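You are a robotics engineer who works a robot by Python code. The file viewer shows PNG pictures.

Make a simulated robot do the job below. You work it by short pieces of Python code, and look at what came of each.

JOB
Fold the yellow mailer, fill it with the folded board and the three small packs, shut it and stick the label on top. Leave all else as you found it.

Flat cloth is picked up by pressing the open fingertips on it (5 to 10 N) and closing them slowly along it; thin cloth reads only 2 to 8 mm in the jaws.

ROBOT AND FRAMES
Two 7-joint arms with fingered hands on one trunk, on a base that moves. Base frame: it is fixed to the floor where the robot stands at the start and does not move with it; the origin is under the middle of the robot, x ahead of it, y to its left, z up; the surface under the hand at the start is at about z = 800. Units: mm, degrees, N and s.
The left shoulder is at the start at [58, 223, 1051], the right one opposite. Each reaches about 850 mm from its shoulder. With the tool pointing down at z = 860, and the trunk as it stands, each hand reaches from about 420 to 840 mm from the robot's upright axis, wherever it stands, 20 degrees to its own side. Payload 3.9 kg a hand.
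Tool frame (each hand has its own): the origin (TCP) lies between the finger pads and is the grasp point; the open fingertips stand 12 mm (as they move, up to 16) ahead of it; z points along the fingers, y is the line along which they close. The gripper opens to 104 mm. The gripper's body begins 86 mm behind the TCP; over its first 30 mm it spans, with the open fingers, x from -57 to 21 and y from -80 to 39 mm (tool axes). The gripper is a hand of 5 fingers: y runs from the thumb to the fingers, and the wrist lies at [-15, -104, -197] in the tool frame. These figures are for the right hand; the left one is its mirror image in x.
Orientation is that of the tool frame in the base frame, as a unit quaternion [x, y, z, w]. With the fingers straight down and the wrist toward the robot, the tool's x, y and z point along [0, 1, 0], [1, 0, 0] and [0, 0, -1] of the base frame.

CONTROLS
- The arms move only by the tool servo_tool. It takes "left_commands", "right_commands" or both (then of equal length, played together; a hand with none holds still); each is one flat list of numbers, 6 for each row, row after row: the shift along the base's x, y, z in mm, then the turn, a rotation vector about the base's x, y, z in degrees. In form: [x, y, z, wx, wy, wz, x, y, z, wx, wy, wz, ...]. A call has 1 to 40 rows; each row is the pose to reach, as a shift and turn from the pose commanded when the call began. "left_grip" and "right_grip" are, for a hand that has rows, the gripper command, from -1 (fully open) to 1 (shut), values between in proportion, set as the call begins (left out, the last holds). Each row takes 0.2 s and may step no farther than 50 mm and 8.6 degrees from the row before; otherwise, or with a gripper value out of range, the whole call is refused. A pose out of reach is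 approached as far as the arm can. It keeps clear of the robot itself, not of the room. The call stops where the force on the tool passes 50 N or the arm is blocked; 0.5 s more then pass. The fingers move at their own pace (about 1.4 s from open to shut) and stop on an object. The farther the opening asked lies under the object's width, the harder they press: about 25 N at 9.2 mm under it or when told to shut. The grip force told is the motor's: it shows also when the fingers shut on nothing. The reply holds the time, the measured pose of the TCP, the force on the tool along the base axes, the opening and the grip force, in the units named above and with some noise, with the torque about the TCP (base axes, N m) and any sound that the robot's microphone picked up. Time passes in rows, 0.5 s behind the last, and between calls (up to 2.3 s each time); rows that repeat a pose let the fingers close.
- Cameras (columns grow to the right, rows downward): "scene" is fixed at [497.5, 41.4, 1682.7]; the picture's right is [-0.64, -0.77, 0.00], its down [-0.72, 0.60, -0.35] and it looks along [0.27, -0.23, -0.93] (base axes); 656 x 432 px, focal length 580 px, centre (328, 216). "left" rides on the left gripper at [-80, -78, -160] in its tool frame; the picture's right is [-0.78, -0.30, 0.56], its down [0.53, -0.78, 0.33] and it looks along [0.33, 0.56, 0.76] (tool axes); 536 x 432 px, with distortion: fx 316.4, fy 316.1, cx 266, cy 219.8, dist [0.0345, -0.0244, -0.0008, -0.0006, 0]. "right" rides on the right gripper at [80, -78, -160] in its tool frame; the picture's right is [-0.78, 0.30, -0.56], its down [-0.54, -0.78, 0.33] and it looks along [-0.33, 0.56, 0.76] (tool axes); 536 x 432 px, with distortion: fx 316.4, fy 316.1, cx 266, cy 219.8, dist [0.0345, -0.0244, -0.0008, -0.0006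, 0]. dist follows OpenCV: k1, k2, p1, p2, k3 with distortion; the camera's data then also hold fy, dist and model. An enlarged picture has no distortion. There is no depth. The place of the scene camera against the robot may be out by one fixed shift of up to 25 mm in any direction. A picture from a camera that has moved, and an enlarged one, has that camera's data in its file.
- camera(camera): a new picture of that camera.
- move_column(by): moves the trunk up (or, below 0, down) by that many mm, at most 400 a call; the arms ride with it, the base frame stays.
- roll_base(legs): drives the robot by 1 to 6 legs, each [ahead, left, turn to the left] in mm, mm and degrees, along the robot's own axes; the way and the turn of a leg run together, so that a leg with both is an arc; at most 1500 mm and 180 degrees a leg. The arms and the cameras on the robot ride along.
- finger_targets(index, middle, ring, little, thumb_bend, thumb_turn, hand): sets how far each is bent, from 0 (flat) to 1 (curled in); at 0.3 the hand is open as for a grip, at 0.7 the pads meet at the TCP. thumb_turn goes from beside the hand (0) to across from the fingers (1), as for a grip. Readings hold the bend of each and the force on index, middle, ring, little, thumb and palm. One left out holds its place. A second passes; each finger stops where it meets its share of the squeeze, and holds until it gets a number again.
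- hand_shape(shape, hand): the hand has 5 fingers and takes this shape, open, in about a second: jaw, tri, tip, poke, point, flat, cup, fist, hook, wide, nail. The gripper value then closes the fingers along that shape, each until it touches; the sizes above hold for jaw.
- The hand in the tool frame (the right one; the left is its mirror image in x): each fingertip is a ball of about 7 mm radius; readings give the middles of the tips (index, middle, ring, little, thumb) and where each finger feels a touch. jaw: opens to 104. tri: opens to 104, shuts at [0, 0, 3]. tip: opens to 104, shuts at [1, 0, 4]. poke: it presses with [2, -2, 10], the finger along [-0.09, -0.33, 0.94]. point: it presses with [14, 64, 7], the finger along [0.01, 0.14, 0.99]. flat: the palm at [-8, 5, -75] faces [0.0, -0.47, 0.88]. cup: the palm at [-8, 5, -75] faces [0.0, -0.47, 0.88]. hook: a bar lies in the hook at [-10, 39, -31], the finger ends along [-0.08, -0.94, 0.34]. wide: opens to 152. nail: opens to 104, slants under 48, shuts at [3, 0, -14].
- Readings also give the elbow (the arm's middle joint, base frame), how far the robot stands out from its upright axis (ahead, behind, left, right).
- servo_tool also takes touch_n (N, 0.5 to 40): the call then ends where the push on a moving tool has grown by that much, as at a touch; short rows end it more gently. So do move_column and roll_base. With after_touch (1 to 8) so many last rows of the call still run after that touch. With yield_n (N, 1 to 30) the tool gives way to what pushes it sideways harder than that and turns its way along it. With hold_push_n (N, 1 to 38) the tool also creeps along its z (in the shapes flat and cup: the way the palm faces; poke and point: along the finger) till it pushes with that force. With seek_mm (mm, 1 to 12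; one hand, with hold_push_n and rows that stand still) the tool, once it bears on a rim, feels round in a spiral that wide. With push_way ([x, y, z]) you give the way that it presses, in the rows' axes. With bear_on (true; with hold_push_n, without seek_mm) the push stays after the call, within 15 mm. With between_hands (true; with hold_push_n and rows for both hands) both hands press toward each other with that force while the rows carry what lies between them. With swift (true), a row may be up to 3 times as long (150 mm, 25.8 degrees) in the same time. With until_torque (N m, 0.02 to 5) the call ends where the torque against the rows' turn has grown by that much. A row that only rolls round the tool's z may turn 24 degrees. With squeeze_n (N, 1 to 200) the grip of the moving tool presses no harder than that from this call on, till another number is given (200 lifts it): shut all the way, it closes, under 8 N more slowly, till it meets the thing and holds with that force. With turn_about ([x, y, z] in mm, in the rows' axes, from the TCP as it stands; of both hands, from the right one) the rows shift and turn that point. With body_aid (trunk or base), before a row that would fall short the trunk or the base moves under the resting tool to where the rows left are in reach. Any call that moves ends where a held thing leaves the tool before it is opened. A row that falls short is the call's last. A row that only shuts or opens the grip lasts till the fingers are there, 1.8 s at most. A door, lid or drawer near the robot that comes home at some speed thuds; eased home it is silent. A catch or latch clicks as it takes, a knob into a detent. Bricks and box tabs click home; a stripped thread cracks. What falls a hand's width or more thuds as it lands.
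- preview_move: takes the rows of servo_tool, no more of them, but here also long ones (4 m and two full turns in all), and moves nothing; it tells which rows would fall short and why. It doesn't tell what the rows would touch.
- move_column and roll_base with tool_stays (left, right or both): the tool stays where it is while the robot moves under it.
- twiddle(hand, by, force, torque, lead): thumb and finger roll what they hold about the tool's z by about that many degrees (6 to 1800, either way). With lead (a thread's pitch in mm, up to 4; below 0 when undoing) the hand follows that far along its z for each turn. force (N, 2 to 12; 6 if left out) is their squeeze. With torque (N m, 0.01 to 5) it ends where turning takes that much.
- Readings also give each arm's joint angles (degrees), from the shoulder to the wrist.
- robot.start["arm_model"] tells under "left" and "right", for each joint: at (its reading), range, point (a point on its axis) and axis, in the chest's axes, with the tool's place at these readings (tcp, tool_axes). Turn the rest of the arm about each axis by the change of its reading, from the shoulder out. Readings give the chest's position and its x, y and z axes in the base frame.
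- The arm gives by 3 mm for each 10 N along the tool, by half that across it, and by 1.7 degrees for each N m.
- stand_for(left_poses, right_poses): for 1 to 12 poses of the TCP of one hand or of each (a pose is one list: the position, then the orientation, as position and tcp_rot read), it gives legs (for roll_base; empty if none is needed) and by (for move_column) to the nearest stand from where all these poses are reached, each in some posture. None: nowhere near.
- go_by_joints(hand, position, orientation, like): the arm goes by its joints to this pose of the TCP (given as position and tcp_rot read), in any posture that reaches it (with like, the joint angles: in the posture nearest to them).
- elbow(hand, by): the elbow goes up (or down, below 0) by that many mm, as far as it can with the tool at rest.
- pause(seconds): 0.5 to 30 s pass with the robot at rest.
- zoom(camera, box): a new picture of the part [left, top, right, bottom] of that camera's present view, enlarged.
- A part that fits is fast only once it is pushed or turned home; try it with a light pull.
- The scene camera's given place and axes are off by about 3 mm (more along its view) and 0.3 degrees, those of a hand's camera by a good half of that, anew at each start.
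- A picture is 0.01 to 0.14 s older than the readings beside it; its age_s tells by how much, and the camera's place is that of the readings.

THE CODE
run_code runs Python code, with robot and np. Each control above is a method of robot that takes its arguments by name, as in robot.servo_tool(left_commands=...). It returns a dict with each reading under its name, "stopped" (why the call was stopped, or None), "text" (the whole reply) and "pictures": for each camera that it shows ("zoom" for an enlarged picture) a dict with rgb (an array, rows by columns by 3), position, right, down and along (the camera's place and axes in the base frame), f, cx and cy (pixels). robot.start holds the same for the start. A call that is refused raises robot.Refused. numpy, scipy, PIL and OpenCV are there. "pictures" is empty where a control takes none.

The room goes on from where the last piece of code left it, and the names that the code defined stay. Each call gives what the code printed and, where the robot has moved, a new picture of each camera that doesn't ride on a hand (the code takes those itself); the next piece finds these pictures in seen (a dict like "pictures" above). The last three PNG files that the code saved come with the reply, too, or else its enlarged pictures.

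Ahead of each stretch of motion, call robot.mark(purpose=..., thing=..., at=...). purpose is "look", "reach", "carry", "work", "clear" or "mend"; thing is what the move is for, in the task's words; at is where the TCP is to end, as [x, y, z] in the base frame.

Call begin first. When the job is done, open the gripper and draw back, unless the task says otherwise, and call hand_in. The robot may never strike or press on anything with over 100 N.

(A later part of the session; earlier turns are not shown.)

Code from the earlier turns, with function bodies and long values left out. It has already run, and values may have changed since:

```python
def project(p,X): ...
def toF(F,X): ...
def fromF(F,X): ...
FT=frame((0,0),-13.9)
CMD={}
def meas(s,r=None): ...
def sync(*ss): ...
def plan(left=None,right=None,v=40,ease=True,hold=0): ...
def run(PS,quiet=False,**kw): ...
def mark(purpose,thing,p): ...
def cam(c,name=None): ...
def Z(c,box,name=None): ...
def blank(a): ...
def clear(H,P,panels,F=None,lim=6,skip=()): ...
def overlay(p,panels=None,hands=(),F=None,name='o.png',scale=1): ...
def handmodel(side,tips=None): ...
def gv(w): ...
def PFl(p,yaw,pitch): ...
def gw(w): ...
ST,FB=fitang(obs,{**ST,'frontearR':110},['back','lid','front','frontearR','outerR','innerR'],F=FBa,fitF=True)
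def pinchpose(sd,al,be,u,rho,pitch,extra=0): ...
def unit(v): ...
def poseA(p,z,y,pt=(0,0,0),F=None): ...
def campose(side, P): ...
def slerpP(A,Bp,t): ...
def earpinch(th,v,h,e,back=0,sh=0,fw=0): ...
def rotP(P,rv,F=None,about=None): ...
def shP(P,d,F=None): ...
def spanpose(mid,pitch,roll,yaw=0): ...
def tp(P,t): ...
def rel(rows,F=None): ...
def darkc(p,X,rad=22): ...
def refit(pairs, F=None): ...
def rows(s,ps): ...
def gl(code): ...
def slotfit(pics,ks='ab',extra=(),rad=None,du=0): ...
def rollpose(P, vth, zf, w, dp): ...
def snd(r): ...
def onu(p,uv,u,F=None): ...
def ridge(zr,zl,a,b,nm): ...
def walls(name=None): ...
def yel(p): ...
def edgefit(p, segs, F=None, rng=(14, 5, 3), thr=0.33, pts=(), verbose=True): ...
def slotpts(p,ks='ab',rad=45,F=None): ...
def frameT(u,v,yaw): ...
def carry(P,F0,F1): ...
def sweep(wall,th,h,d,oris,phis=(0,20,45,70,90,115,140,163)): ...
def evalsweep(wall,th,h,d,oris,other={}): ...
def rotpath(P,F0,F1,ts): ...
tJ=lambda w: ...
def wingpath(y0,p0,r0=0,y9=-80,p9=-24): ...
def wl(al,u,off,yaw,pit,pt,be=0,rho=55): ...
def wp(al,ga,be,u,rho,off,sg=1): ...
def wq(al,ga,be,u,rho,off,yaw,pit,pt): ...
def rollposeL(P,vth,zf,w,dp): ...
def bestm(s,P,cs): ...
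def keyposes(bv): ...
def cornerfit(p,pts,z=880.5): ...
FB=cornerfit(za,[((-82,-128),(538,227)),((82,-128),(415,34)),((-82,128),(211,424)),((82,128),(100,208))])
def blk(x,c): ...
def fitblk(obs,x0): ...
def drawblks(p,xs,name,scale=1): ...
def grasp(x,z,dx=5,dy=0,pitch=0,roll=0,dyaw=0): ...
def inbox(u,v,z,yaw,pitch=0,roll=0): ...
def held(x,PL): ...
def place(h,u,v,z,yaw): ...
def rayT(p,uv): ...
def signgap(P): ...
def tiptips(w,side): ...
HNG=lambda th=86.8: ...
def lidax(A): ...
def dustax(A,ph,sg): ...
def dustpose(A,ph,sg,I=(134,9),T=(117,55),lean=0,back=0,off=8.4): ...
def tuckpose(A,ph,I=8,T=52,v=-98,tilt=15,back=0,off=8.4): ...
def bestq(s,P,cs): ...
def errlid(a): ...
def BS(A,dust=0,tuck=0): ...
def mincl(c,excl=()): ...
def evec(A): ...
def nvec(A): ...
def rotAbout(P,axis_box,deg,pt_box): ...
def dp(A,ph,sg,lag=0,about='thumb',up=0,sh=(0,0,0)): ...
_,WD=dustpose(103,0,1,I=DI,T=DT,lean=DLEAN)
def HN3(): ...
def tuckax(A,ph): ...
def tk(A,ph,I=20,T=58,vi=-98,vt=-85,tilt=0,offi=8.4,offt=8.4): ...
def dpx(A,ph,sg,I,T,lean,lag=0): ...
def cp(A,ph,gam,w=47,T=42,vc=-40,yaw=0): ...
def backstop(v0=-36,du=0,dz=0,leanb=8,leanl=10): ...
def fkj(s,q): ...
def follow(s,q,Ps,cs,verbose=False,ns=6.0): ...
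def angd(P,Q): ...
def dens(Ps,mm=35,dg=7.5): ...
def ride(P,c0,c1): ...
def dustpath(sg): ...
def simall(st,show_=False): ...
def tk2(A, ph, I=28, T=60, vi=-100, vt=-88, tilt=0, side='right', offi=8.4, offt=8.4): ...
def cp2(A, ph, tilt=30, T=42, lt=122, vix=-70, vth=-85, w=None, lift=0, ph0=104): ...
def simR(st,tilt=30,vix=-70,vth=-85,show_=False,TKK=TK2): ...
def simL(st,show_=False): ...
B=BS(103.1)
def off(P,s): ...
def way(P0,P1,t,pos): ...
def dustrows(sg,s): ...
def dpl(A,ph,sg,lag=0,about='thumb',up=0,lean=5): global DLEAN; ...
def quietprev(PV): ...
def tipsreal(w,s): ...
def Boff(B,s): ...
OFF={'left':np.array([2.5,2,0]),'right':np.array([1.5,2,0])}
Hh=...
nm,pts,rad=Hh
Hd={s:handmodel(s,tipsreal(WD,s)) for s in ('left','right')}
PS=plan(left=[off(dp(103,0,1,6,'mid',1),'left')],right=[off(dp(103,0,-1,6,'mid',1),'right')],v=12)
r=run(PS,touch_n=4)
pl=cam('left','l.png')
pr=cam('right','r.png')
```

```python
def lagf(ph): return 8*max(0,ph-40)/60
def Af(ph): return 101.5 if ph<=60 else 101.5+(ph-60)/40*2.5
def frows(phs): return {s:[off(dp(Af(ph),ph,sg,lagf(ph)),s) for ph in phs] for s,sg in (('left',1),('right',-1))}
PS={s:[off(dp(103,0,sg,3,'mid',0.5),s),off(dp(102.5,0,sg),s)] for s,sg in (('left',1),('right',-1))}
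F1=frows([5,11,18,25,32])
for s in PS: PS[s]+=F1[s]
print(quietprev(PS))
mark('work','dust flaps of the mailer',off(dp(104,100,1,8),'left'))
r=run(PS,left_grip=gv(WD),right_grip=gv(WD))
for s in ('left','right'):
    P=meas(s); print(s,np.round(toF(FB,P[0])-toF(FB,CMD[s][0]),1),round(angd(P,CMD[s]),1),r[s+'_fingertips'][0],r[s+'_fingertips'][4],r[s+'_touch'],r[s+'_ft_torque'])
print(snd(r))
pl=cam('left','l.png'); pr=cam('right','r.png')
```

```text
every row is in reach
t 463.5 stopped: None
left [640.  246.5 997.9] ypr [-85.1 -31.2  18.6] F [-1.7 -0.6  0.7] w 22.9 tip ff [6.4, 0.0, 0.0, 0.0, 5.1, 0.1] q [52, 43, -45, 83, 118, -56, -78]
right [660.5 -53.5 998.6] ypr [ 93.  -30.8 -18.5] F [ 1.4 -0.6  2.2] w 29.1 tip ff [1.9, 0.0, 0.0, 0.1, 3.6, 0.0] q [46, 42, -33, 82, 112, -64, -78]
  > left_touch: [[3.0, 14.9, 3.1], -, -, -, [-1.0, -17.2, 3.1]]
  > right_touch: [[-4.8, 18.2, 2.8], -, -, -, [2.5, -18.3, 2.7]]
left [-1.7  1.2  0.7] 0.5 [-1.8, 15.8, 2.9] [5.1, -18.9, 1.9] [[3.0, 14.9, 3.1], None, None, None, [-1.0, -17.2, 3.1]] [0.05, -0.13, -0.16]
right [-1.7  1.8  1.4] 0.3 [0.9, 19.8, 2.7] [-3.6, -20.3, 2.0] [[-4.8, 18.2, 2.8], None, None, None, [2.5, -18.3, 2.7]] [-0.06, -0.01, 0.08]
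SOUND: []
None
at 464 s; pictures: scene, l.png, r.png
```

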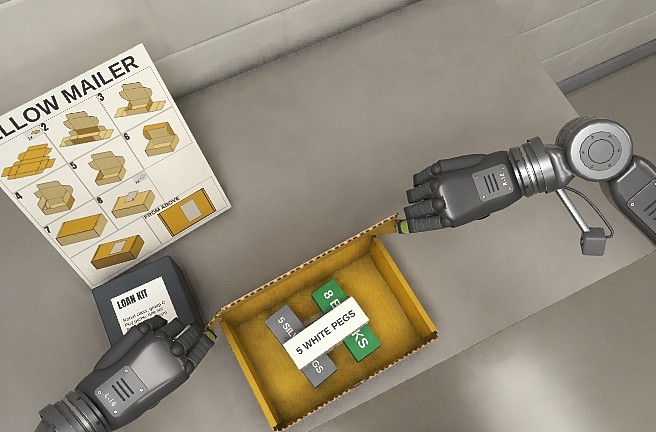

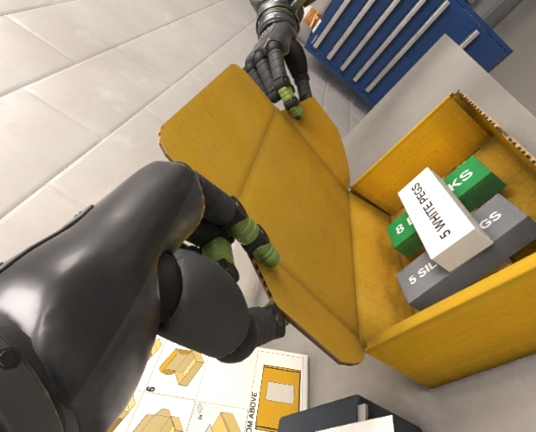

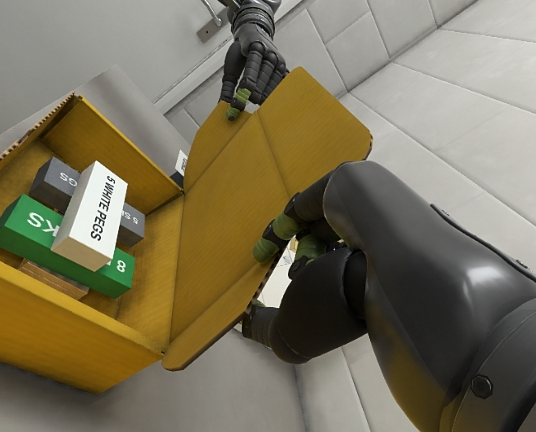

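```python
p=cam('scene','s.png')
zb=Z('scene',[190,190,470,432],'zb.png')
B=BS(101.5,32)
overlay(zb,B,[],name='o0.png',scale=2)
overlay(pl,Boff(B,'left'),[],name='o1.png',scale=2)
overlay(pr,Boff(B,'right'),[],name='o2.png',scale=2)
print(r['text'])
```

```text
time: 463.5
left_position: [680.5, 85.5, 997.9]
left_tcp_rot: [0.951, -0.031, 0.134, 0.277]
left_ft_force: [-1.8, -0.2, 0.7]
left_ft_torque: [0.05, -0.13, -0.16]
left_width: 22.9
left_grip_force: 2.2
left_shape: tip
left_bend: [0.64, 0.98, 1.0, 1.0, 0.61, 1.0]
left_finger forces: [6.4, 0.0, 0.0, 0.0, 5.1, 0.1]
left_fingertips: [[-1.8, 15.8, 2.9], [8.2, -4.3, -55.7], [24.8, -6.1, -61.6], [36.3, -7.4, -68.0], [5.1, -18.9, 1.9]]
left_touch: [[3.0, 14.9, 3.1], -, -, -, [-1.0, -17.2, 3.1]]
left_joint angles: [52.2, 43.1, -45.4, 83.2, 117.7, -55.7, -78.0]
left_elbow: [408.2, 441.0, 1062.8]
right_position: [628.3, -210.6, 998.6]
right_tcp_rot: [0.133, 0.943, 0.246, 0.179]
right_ft_force: [1.2, -0.9, 2.2]
right_ft_torque: [-0.06, -0.01, 0.08]
right_width: 29.1
right_grip_force: 0.7
right_shape: tip
right_bend: [0.6, 0.97, 0.98, 0.99, 0.58, 1.0]
right_finger forces: [1.9, 0.0, 0.0, 0.1, 3.6, 0.0]
right_fingertips: [[0.9, 19.8, 2.7], [-8.7, -4.3, -53.0], [-25.0, -5.5, -60.0], [-36.0, -6.7, -66.0], [-3.6, -20.3, 2.0]]
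right_touch: [[-4.8, 18.2, 2.8], -, -, -, [2.5, -18.3, 2.7]]
right_joint angles: [46.0, 42.2, -32.7, 82.4, 112.2, -64.1, -77.5]
right_elbow: [248.0, -415.2, 1042.8]
left joints allow a turn about the tool's z of: [120.0, -30.0]
right joints allow a turn about the tool's z of: [40.0, -120.0]
trunk travel left (down, up): [-322.0, 70.0]
robot x, y, heading: [122.4, 44.9, -9.4]
stands out: [585.0, 353.0, 515.0, 512.0]
chest position: [98.7, 50.0, 1208.6]
chest axes: [[0.9861, -0.1653, -0.0195], [0.1653, 0.9862, 0.0001], [0.0192, -0.0033, 0.9998]]
at 464 s; pictures: o0.png, o1.png, o2.png
```

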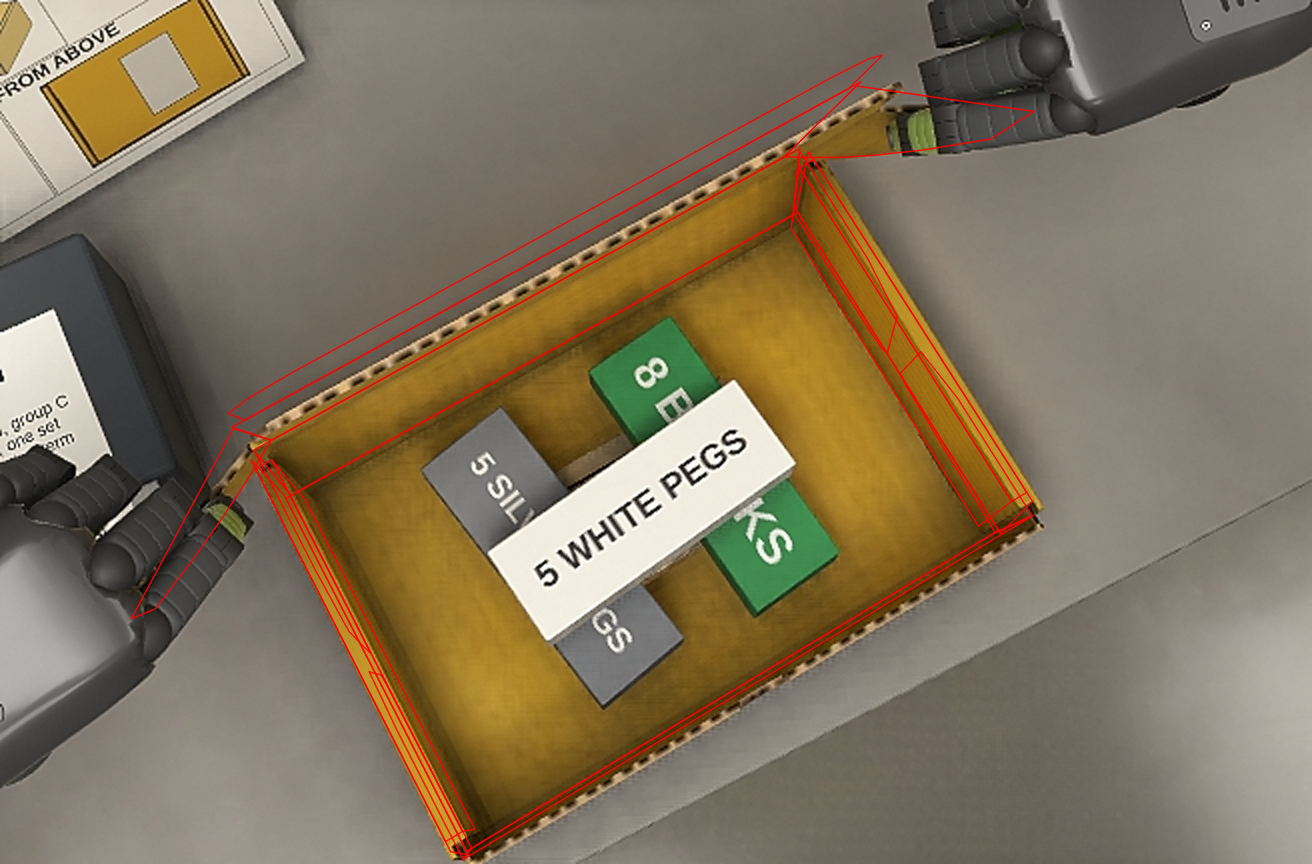

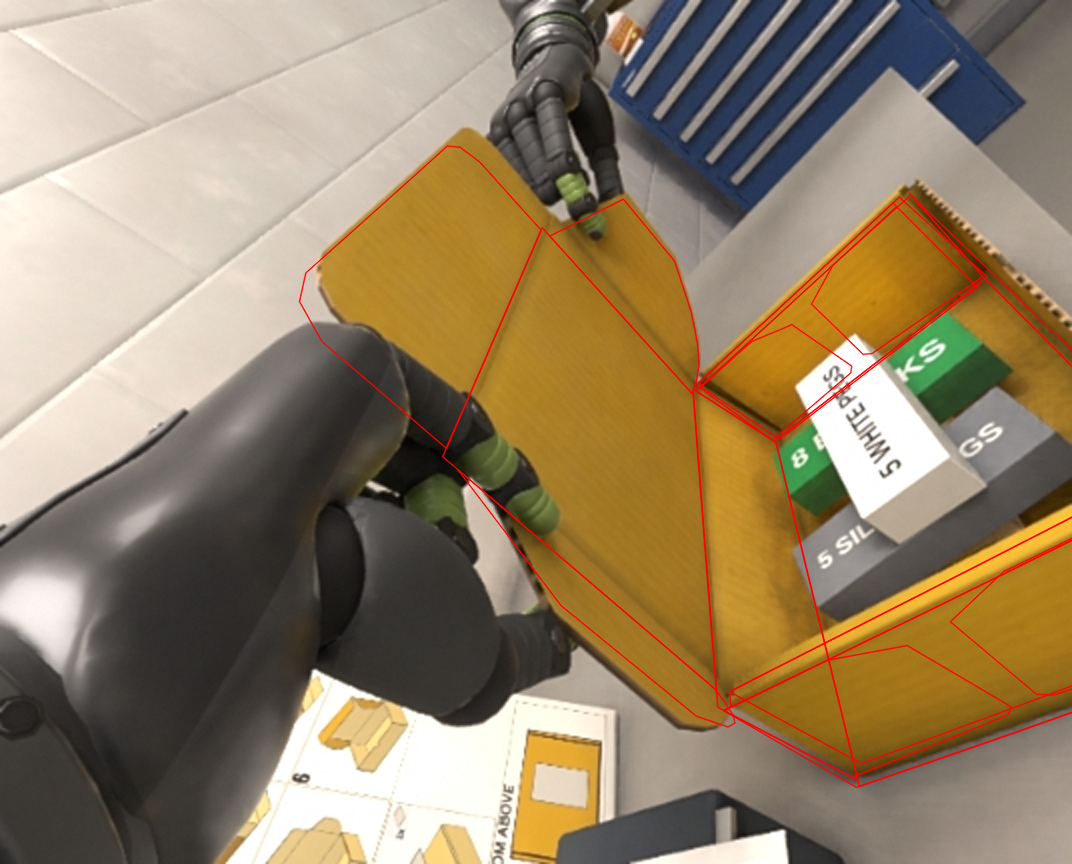

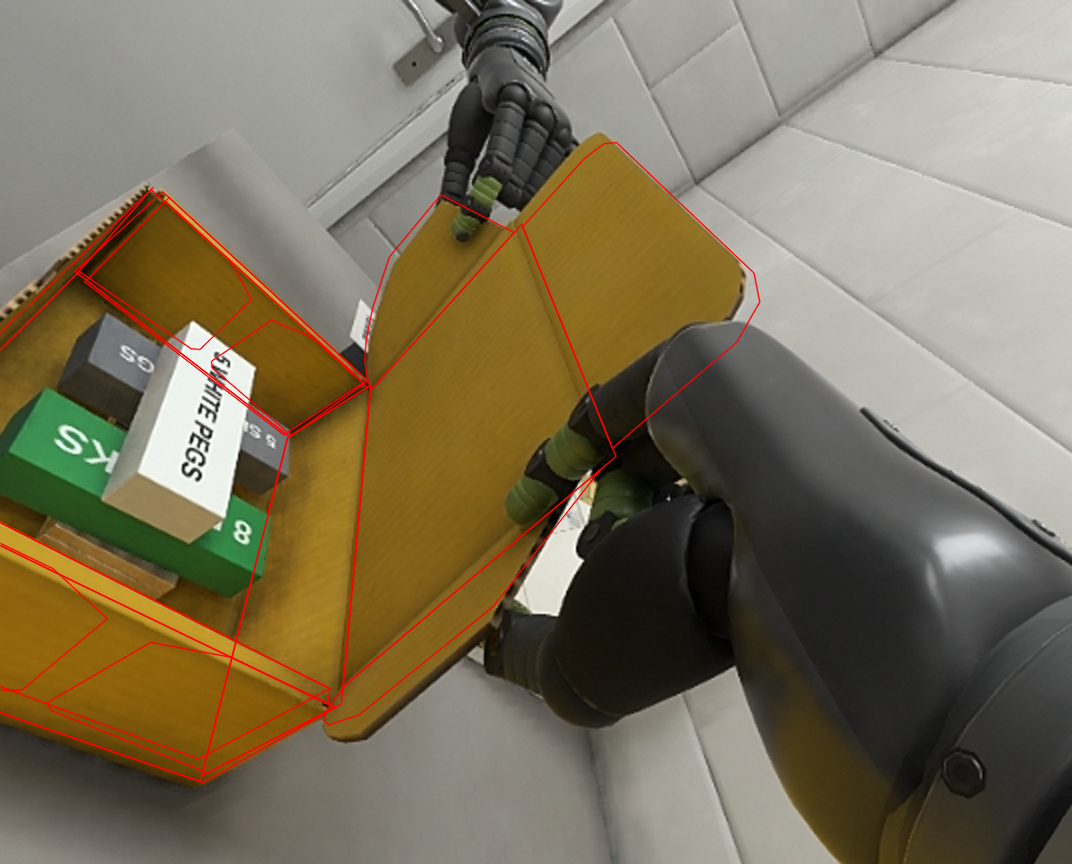

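```python
from scipy.optimize import least_squares
def FBT():
    c=toF(FT,FB[0]); return c[0],c[1],np.degrees(np.arctan2(FB[1][1,0],FB[1][0,0]))+13.9
def ptbox(key,x):
    # key: ('fix',(u,v,z)) | ('lid',l,v) | ('dust',sg,l,w) | ('tuck',t,v)
    A=x['A']
    if key[0]=='fix': return np.array(key[1],float)
    if key[0]=='lid': return HN3()+key[1]*evec(A)+np.array([0,key[2],0])
    if key[0]=='dust':
        sg=key[1]; ph=np.radians(x['L'] if sg>0 else x['R'])
        return HN3()+key[2]*evec(A)+np.array([0,sg*116.7,0])+key[3]*(np.cos(ph)*np.array([0,sg,0])+np.sin(ph)*nvec(A))
    if key[0]=='tuck':
        O,wd,ni=tuckax(A,x['T']); return O+key[1]*wd+np.array([0,key[2],0])
def fitstate(obs,x0,free):
    def full(v):
        x=dict(x0); x.update(dict(zip(free,v))); return x
    def res(v):
        x=full(v); F=frameT(x['u'],x['v'],x['h']); out=[]
        for pic,s,key,px in obs:
            X=fromF(F,ptbox(key,x)+(OFF[s] if s else 0))
            d=np.linalg.norm(X-pic['position'])
            out+=list((np.array(project(pic,X)).ravel()[:2]-np.array(px))*d/pic['f'])
        return np.array(out)
    so=least_squares(res,[x0[k] for k in free],loss='soft_l1',f_scale=1.5)
    print(np.round(res(so.x).reshape(-1,2),1).tolist())
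    return full(so.x)
u0,v0,h0=FBT(); print(u0,v0,h0)
X0=dict(u=u0,v=v0,h=h0,A=104,L=22,R=22,T=0)
h2=lambda a,b:(a/2,b/2)
obs=[(zb,None,('fix',(-82,-128,880.5)),h2(1043,504)),(zb,None,('fix',(82,-128,880.5)),h2(823,161)),
     (zb,None,('tuck',71.5,-98),h2(897,87)),
     (pl,'left',('dust',-1,128,68),h2(623,197)),(pl,'left',('dust',-1,70,68),h2(676,258)),(pl,'left',('dust',-1,153,0),h2(560,222)),
     (pl,'left',('fix',(-87,-124,878)),h2(917,182)),(pl,'left',('lid',0,116.7),h2(722,697)),(pl,'left',('dust',1,128,68),h2(570,632)),(pl,'left',('dust',1,70,68),h2(680,726)),
     (pr,'right',('dust',1,128,68),h2(444,200)),(pr,'right',('dust',1,70,68),h2(395,262)),(pr,'right',('dust',1,153,0),h2(508,223)),
     (pr,'right',('fix',(-87,124,878)),h2(148,186)),(pr,'right',('dust',-1,70,68),h2(360,739))]
X1=fitstate(obs,X0,['u','v','h','A','L','R']); print({k:round(float(v),1) for k,v in X1.items()})
```

```text
609.9249941414006 90.10500708654529 4.090615894878624
[[-0.1, 1.4], [0.2, -2.1], [-4.3, 2.4], [0.3, -2.5], [-3.3, -0.8], [-0.8, -0.7], [-0.7, 2.1], [-2.0, -7.7], [-5.8, -4.0], [-0.5, 0.4], [0.0, -2.0], [0.1, -1.1], [-0.7, 0.7], [0.0, -0.5], [0.4, -0.5]]
{'u': 606.7, 'v': 87.8, 'h': 3.4, 'A': 103.5, 'L': 23.2, 'R': 23.6, 'T': 0.0}
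at 464 s; pictures: none, as the robot has not moved
```

```python
FB=frameT(X1['u'],X1['v'],X1['h'])
def Af(ph): return 101+max(0,ph-50)/52*3
def lagf(ph): return 8*max(0,ph-55)/47
PS=frows([39,47,55,63,71,79,86,93,98,102])
print([np.round(toF(FB,PS[s][0][0])-toF(FB,CMD[s][0]),1) for s in PS],quietprev(PS))
r=run(PS,touch_n=12)
for s in ('left','right'):
    P=meas(s); print(s,np.round(toF(FB,P[0])-toF(FB,CMD[s][0]),1),round(angd(P,CMD[s]),1),r[s+'_fingertips'][0],r[s+'_fingertips'][4],r[s+'_ft_torque'],[np.round(tp(P,r[s+'_fingertips'][i]),1) for i in (0,4)])
snd(r)
pl=cam('left','l.png'); pr=cam('right','r.png'); zb=Z('scene',[190,190,470,432],'zb.png')
B=BS(104,97)
overlay(zb,B,[],name='o0.png',scale=2)
overlay(pl,Boff(B,'left'),[],name='o1.png',scale=2)
overlay(pr,Boff(B,'right'),[],name='o2.png',scale=2)
```

```text
[array([-4.2, -5.5, -0.4]), array([-8.1,  0.1, -0.4])] every row is in reach
t 465.4 stopped: stopped in row 6 (left hand): the held thing left the tool; the commanded pose is now the measured one
left [624.3 222.2 995.6] ypr [-54.1 -37.6  17. ] F [0.3 2.2 1.2] w 34.5 tip ff [0.0, 0.0, 0.2, 0.0, 1.6, 0.0] q [44, 52, -52, 111, 54, -21, -4]
right [636.6 -40.6 997.1] ypr [ 60.5 -36.8 -16.5] F [-2.1 -0.7  1. ] w 33.3 tip ff [2.9, 0.1, 0.0, 0.0, 2.9, 0.0] q [31, 52, -34, 113, 65, -28, -19]
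  > left_touch: [-, -, -, -, [-6.2, -22.8, 4.7]]
  > right_touch: [[-3.9, 19.8, 3.4], -, -, -, [2.6, -21.3, 3.0]]
left [0. 0. 0.] 0.0 [-0.2, 22.4, 3.4] [-0.3, -24.4, 2.9] [0.02, 0.01, 0.0] [array([  36.7,  116.9, 1006.6]), array([ 16.4, 148.3, 978.5])]
right [0. 0. 0.] 0.0 [0.8, 20.9, 2.0] [-3.4, -23.2, 2.9] [-0.09, 0.0, 0.08] [array([  31.9, -114.6, 1007.9]), array([  16.3, -146.8,  981.7])]
SOUND: []
at 466 s; pictures: scene, o0.png, o1.png, o2.png
```

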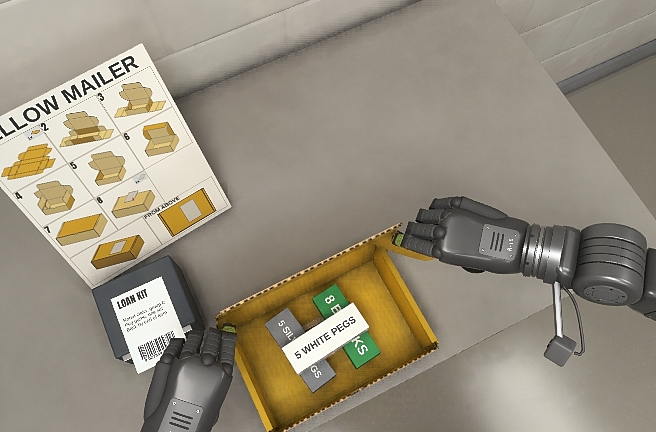

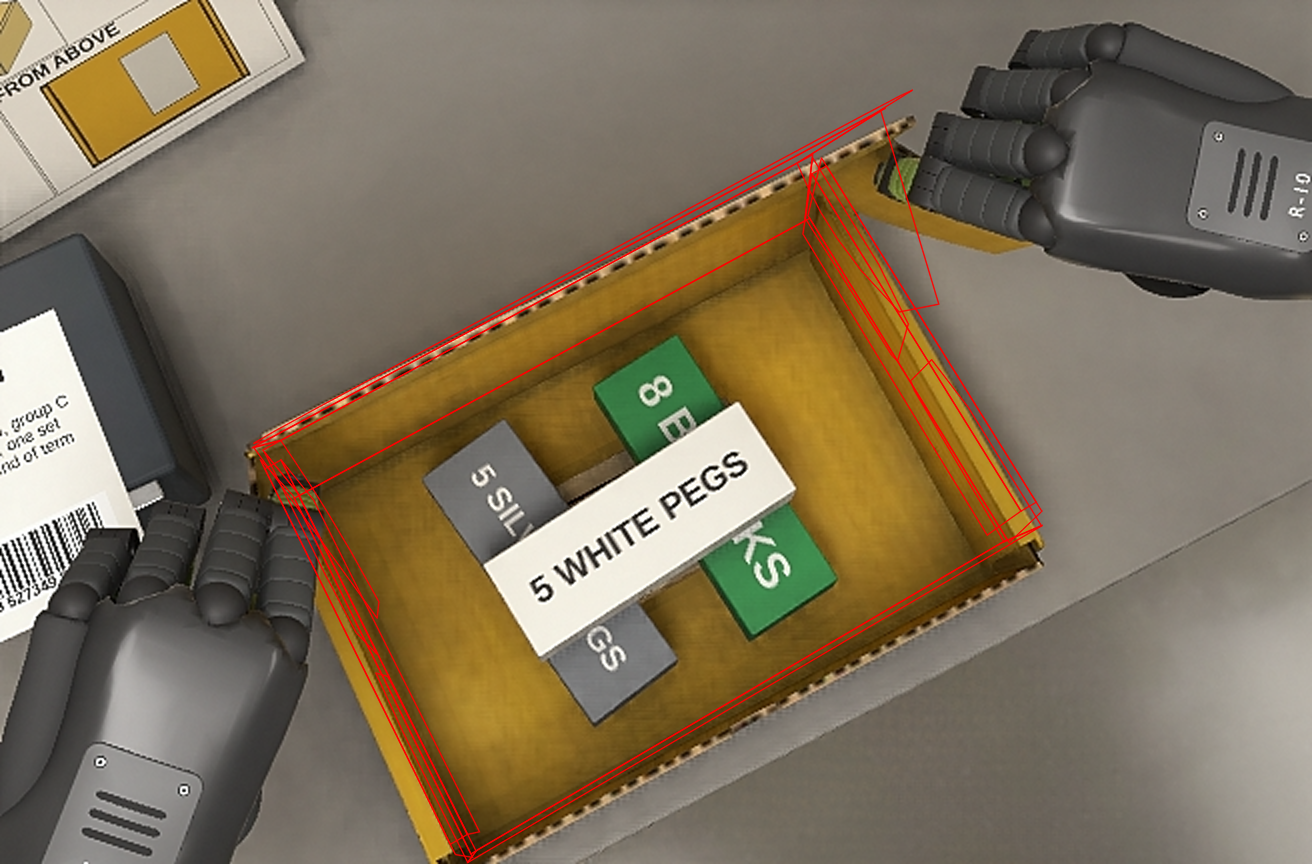

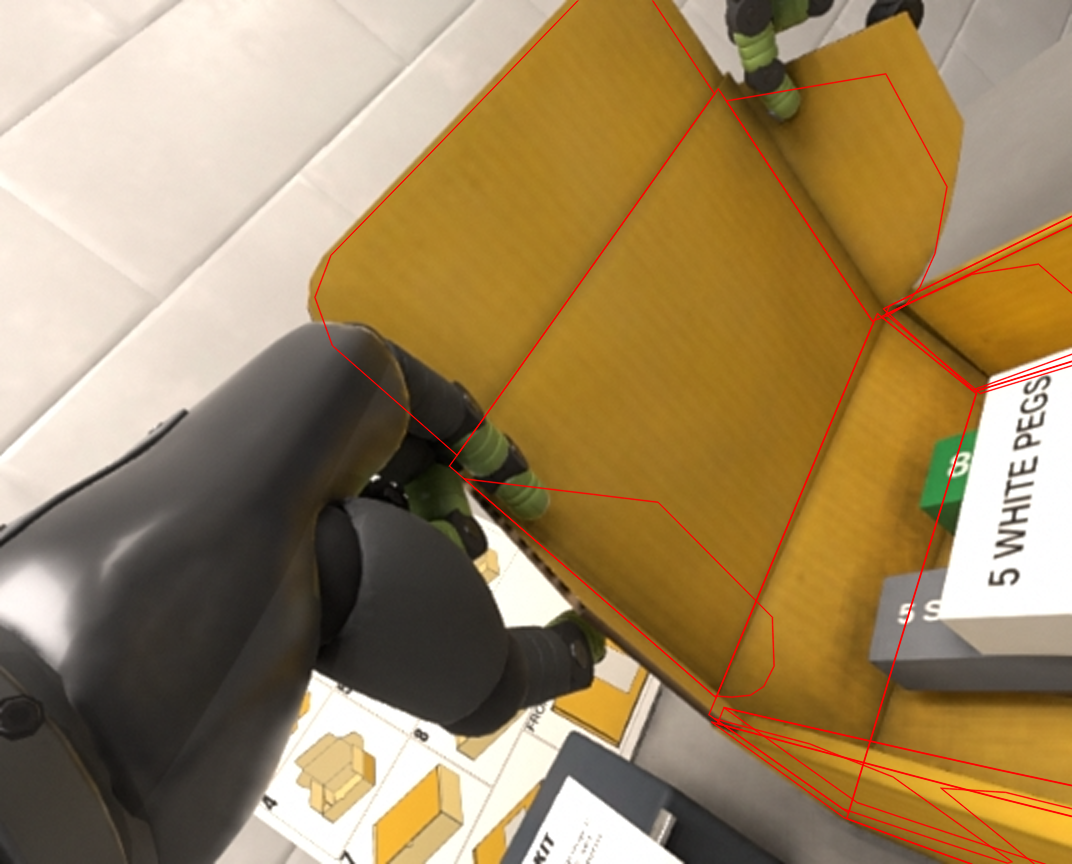

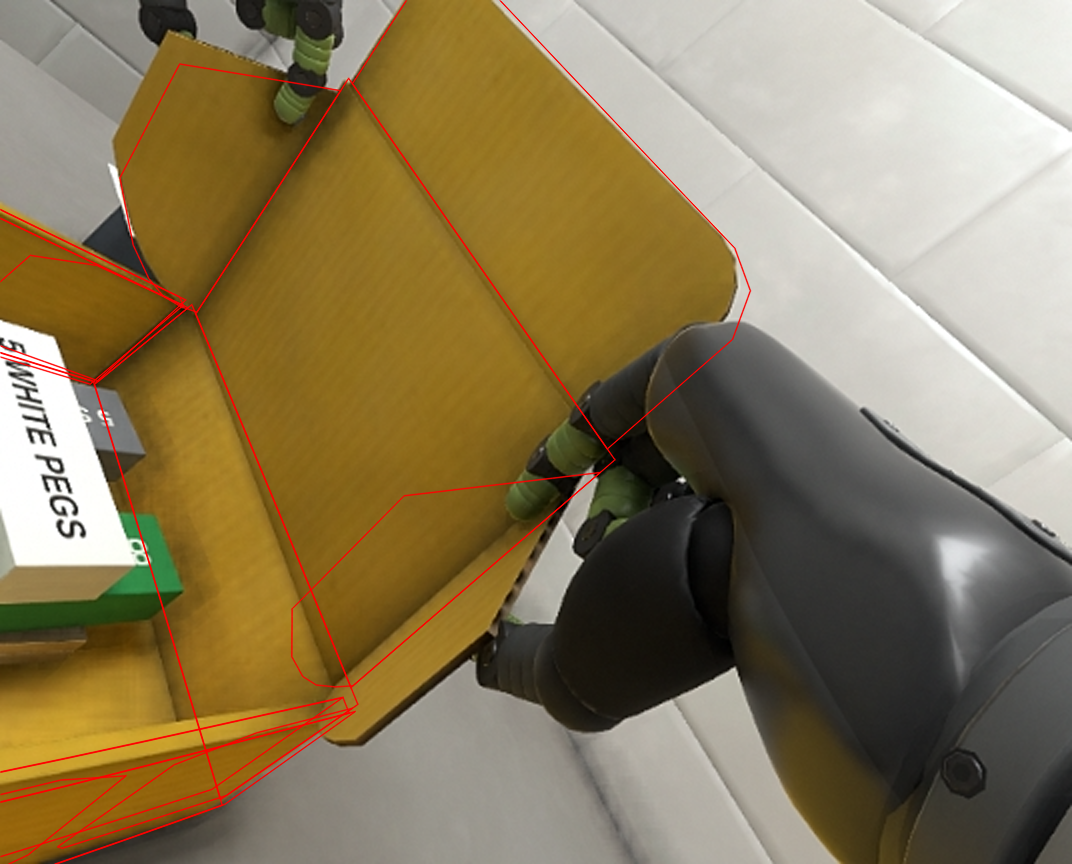

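```python
obs=[(zb,None,('fix',(-82,-128,880.5)),h2(1041,543)),(zb,None,('fix',(-87,-124,878)),h2(1042,561)),(zb,None,('dust',-1,70,68),h2(997,253)),
     (pl,'left',('dust',-1,128,68),h2(906,13)),(pl,'left',('dust',-1,70,68),h2(964,123)),(pl,'left',('lid',159,-116.7),h2(722,74)),
     (pl,'left',('lid',0,-116.7),h2(884,309)),(pl,'left',('dust',1,128,68),h2(585,615)),
     (pr,'right',('dust',1,128,68),h2(168,31)),(pr,'right',('dust',1,70,68),h2(113,141)),(pr,'right',('lid',159,116.7),h2(344,80)),
     (pr,'right',('dust',-1,70,68),h2(361,742)),(pr,'right',('dust',-1,128,68),h2(492,636)),(pr,'right',('lid',0,116.7),h2(190,309))]
p=cam('scene','s.png'); zc=Z('scene',[205,290,300,432],'zc.png')
X1=fitstate(obs,dict(X1,L=58,R=58),['u','v','h','A','L','R']); print({k:round(float(v),1) for k,v in X1.items()})
FBn=frameT(X1['u'],X1['v'],X1['h']); FBo=FB; FB=FBn
def BSx(x):
    S=dict(ST); S['lid']=x['A']-ST['back']; S['dustL']=x['L']; S['dustR']=x['R']; S['tuck']=x['T']; return blank(S)
B=BSx(X1)
overlay(p,B,[],F=FB,name='o0.png',scale=2)
overlay(pl,Boff(B,'left'),[],F=FB,name='o1.png',scale=2)
overlay(pr,Boff(B,'right'),[],F=FB,name='o2.png',scale=2)
def flapco(X,sg,x):
    d=X-HN3()-np.array([0,sg*116.7,0]); ph=np.radians(x['L'] if sg>0 else x['R']); o=np.array([0,sg,0]); n=nvec(x['A'])
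    return np.round([d@evec(x['A']),d@(np.cos(ph)*o+np.sin(ph)*n),d@(-np.sin(ph)*o+np.cos(ph)*n)],1)
for s,sg in (('left',1),('right',-1)):
    print(s,[flapco(tp(meas(s),r[s+'_fingertips'][i])-OFF[s],sg,X1) for i in (0,4)])
```

```text
[[0.0, -0.5], [-1.8, -0.7], [1.3, -0.9], [0.1, 0.3], [-0.6, -0.1], [3.8, 0.1], [2.5, 3.7], [0.3, -2.0], [0.4, -2.8], [0.1, -2.6], [2.0, -2.1], [-1.1, 0.1], [-0.2, -1.0], [3.5, 2.8]]
{'u': 601.5, 'v': 91.4, 'h': 0.8, 'A': 103.9, 'L': 71.3, 'R': 54.0, 'T': 0.0}
left [array([135.5,  17.1,  10. ]), array([113.3,  53.2,  -9.9])]
right [array([135.1,  11.5,   5.8]), array([113.1,  47. ,  -9. ])]
at 466 s; pictures: o0.png, o1.png, o2.png
```

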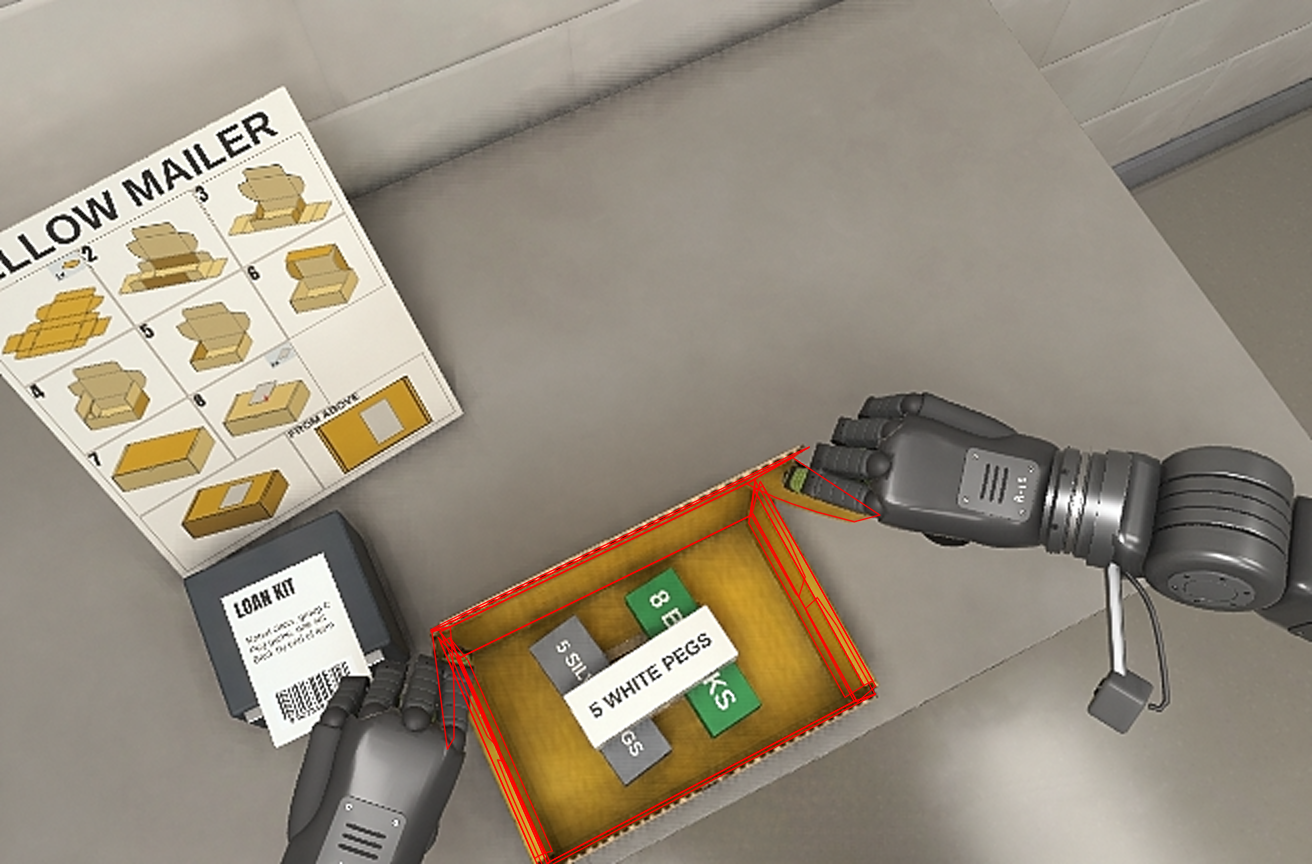

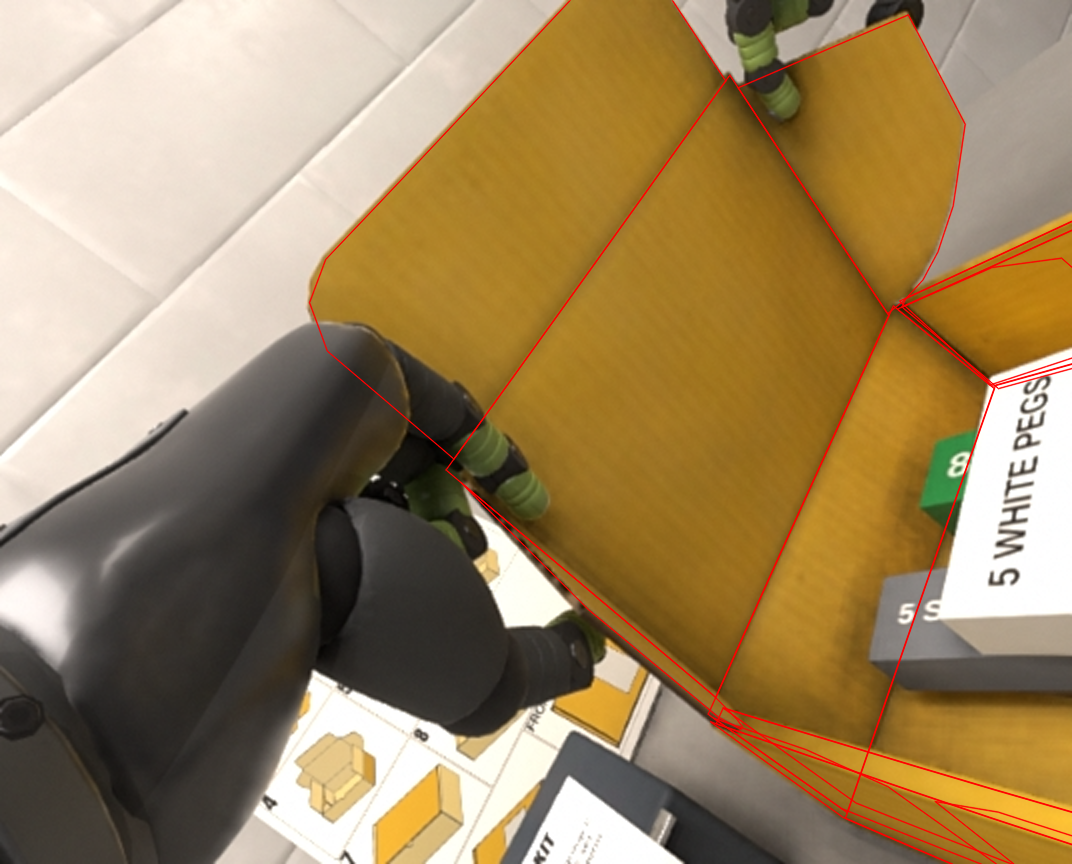

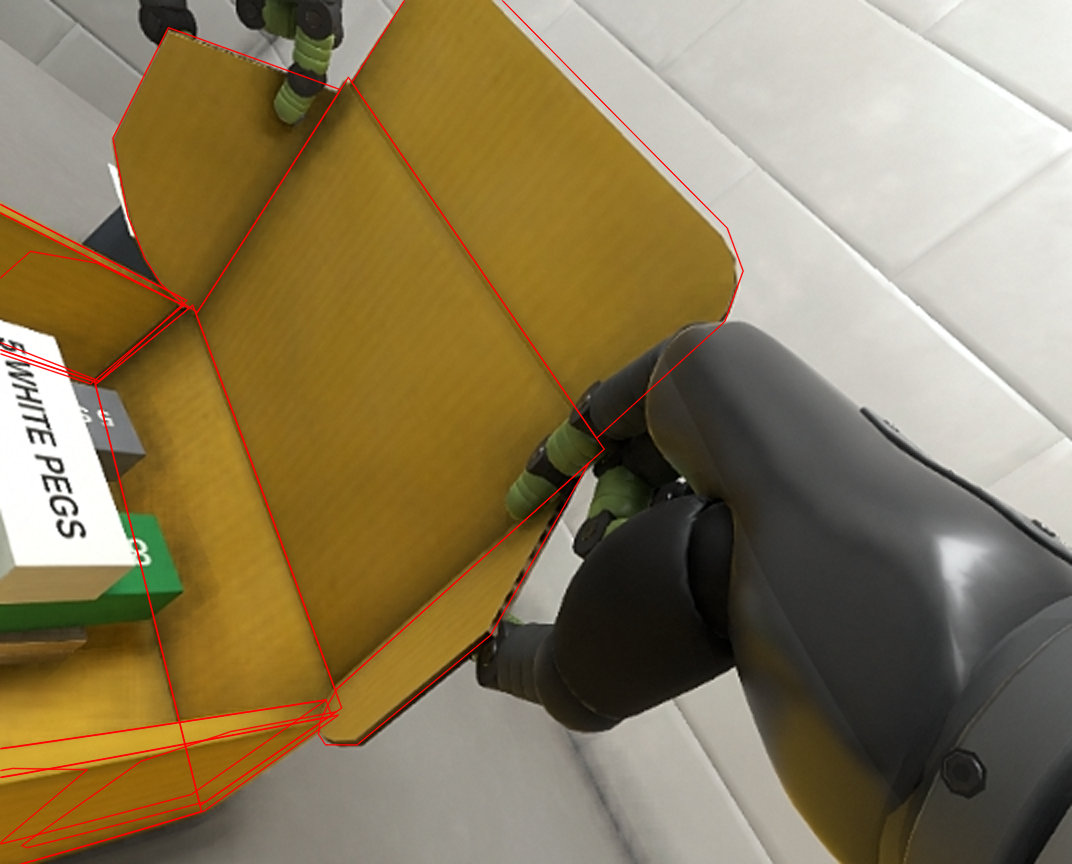

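```python
sync('left','right')
def flappos(sg,A,ph,l,w,no):
    p_=np.radians(ph); o=np.array([0,sg,0]); n=nvec(A)
    return HN3()+np.array([0,sg*116.7,0])+l*evec(A)+w*(np.cos(p_)*o+np.sin(p_)*n)+no*(-np.sin(p_)*o+np.cos(p_)*n)
TH={s:np.array(r[s+'_fingertips'][4]) for s in ('left','right')}
def hp(s,A,ph,l,w,no,phh,Rm=None):
    sg=1 if s=='left' else -1
    Rm=dp(A,phh,sg)[1] if Rm is None else Rm
    return (fromF(FB,flappos(sg,A,ph,l,w,no)+OFF[s])-Rm@TH[s],Rm)
Hd={s:handmodel(s,np.array(r[s+'_fingertips'])) for s in ('left','right')}
for s,sg in (('left',1),('right',-1)):
    print(s,min((angd(CMD[s],dp(104,x,sg)),x) for x in range(50,80)))
for phh in (74,80,86):
    for s,w,no in (('left',54,-9.5),('right',49,-9)):
        P=hp(s,106,97,113,w,no,phh); print(phh,s,clear(Hd[s],shP(P,-OFF[s],FB),BS(106,97),lim=8))
for A in (138,141,144,147):
    P=hp('left',A,97,113,54,-9.5,80); print(A,clear(Hd['left'],shP(P,-OFF['left'],FB),BS(A,97),lim=9),np.round(tp(P,(15,-104,-197))))
```

```text
left (np.float64(1.5883850261955037), 66)
right (np.float64(2.335589031646266), 60)
74 left {'middle2-dustL': 8, 'thumb2-dustL': 1}
74 right {'middle2-dustR': 7, 'ring1-dustR': 7, 'ring2-dustR': 7, 'thumb2-dustR': 1}
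80 left {'index2-lid': 8, 'middle2-dustL': 8, 'thumb2-dustL': 1}
80 right {'index2-lid': 7, 'index2-tuck': 8, 'index3-lid': 7, 'middle2-dustR': 7, 'thumb1-dustR': 7, 'thumb2-dustR': 1}
86 left {'index2-lid': 5, 'index2-tuck': 6, 'index3-dustL': 5, 'index3-lid': 6, 'index3-tuck': 6, 'thumb2-dustL': 1}
86 right {'index2-lid': 4, 'index2-tuck': 5, 'index3-dustR': 8, 'index3-lid': 4, 'index3-tuck': 5, 'middle1-dustR': 7, 'middle2-dustR': 6, 'thumb1-dustR': 5, 'thumb2-dustR': 1}
138 {'index2-lid': 8, 'index2-tuck': 9, 'index3-dustL': 9, 'index3-lid': 8, 'middle2-dustL': 8, 'thumb2-dustL': 1} [-227.  214.  899.]
141 {'index2-lid': 8, 'index2-tuck': 9, 'index3-dustL': 9, 'index3-lid': 8, 'middle2-dustL': 8, 'thumb2-dustL': 1} [-228.  214.  882.]
144 {'index2-lid': 8, 'index2-tuck': 9, 'index3-dustL': 9, 'index3-lid': 8, 'middle2-dustL': 8, 'thumb1-front': 6, 'thumb1-frontearL': 6, 'thumb1-innerL': 5, 'thumb1-outerL': 4, 'thumb1-stripL': 4, 'thumb2-dustL': 1, 'thumb2-frontearL': 7, 'thumb2-innerL': 6, 'thumb2-outerL': 4, 'thumb2-stripL': 4} [-227.  214.  866.]
147 {'index2-lid': 8, 'index2-tuck': 9, 'index3-dustL': 9, 'index3-lid': 8, 'middle2-dustL': 8, 'thenar-front': 6, 'thenar-frontearL': 7, 'thenar-outerL': 9, 'thumb1-front': -2, 'thumb1-frontearL': -2, 'thumb1-innerL': -2, 'thumb1-outerL': -5, 'thumb1-stripL': -5, 'thumb2-dustL': 1, 'thumb2-frontearL': -1, 'thumb2-innerL': -1, 'thumb2-outerL': -4, 'thumb2-stripL': -4} [-226.  214.  849.]
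at 466 s; pictures: none, as the robot has not moved
```

```python
c0={s:flapco(tp(CMD[s],TH[s])-OFF[s],sg,X1) for s,sg in (('left',1),('right',-1))}
PS={'left':[],'right':[]}
N=7
for s,ph0,w1 in (('left',X1['L'],54),('right',X1['R'],48.5)):
    sg=1 if s=='left' else -1
    Pend=hp(s,105.5,97,113,w1,c0[s][2],81)
    for i in range(1,N+1):
        t=[0.1,0.27,0.46,0.65,0.82,0.95,1][i-1]
        Rm=slerpP(CMD[s],Pend,t)[1]
        PS[s].append(hp(s,X1['A']+t*(105.5-X1['A']),ph0+t*(97-ph0),c0[s][0]+t*(113-c0[s][0]),c0[s][1]+t*(w1-c0[s][1]),c0[s][2],0,Rm))
print(quietprev(PS))
mark('work','dust flaps of the mailer',PS['left'][-1])
r=run(PS)
for s in ('left','right'):
    P=meas(s); print(s,np.round(toF(FB,P[0])-toF(FB,CMD[s][0]),1),round(angd(P,CMD[s]),1),r[s+'_fingertips'][0],r[s+'_fingertips'][4],r[s+'_ft_torque'],[np.round(tp(P,r[s+'_fingertips'][i]),1) for i in (0,4)])
snd(r)
pl=cam('left','l.png'); pr=cam('right','r.png'); zb=Z('scene',[190,190,470,432],'zb.png')
B=BS(105.5,97)
overlay(zb,B,[],F=FB,name='o0.png',scale=2)
overlay(pl,Boff(B,'left'),[],F=FB,name='o1.png',scale=2)
overlay(pr,Boff(B,'right'),[],F=FB,name='o2.png',scale=2)
```

```text
every row is in reach
t 467.5 stopped: None
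left [615.8 203.5 991.7] ypr [-39.  -42.3  16.2] F [0.2 1.9 0.6] w 33.4 tip ff [0.0, 0.0, 0.0, 0.1, 1.8, 0.0] q [24, 35, -33, 120, 16, -37, 15]
right [621.9 -16.9 991.2] ypr [ 40.6 -42.5 -16.7] F [-1.3 -4.4  2.5] w 32.2 tip ff [1.0, 0.1, 0.1, 0.0, 5.1, 0.0] q [12, 27, -20, 124, 15, -42, 5]
  > left_touch: [-, -, -, -, [-3.5, -19.9, 5.0]]
  > right_touch: [[-6.2, 22.1, 3.6], -, -, -, [5.0, -23.2, 4.4]]
left [-1.   0.6 -0.9] 0.4 [-0.2, 22.4, 3.4] [0.7, -24.3, 3.6] [0.05, 0.01, -0.01] [array([  30.8,  100.4, 1004.3]), array([  4.8, 123.2, 972.9])]
right [ 0.  -4.1 -1.3] 0.3 [0.2, 24.4, 3.7] [-0.1, -24.6, 2.3] [-0.19, 0.06, 0.07] [array([  35.1,  -96.2, 1005. ]), array([   6.5, -119.9,  973. ])]
SOUND: []
at 468 s; pictures: scene, o0.png, o1.png, o2.png
```

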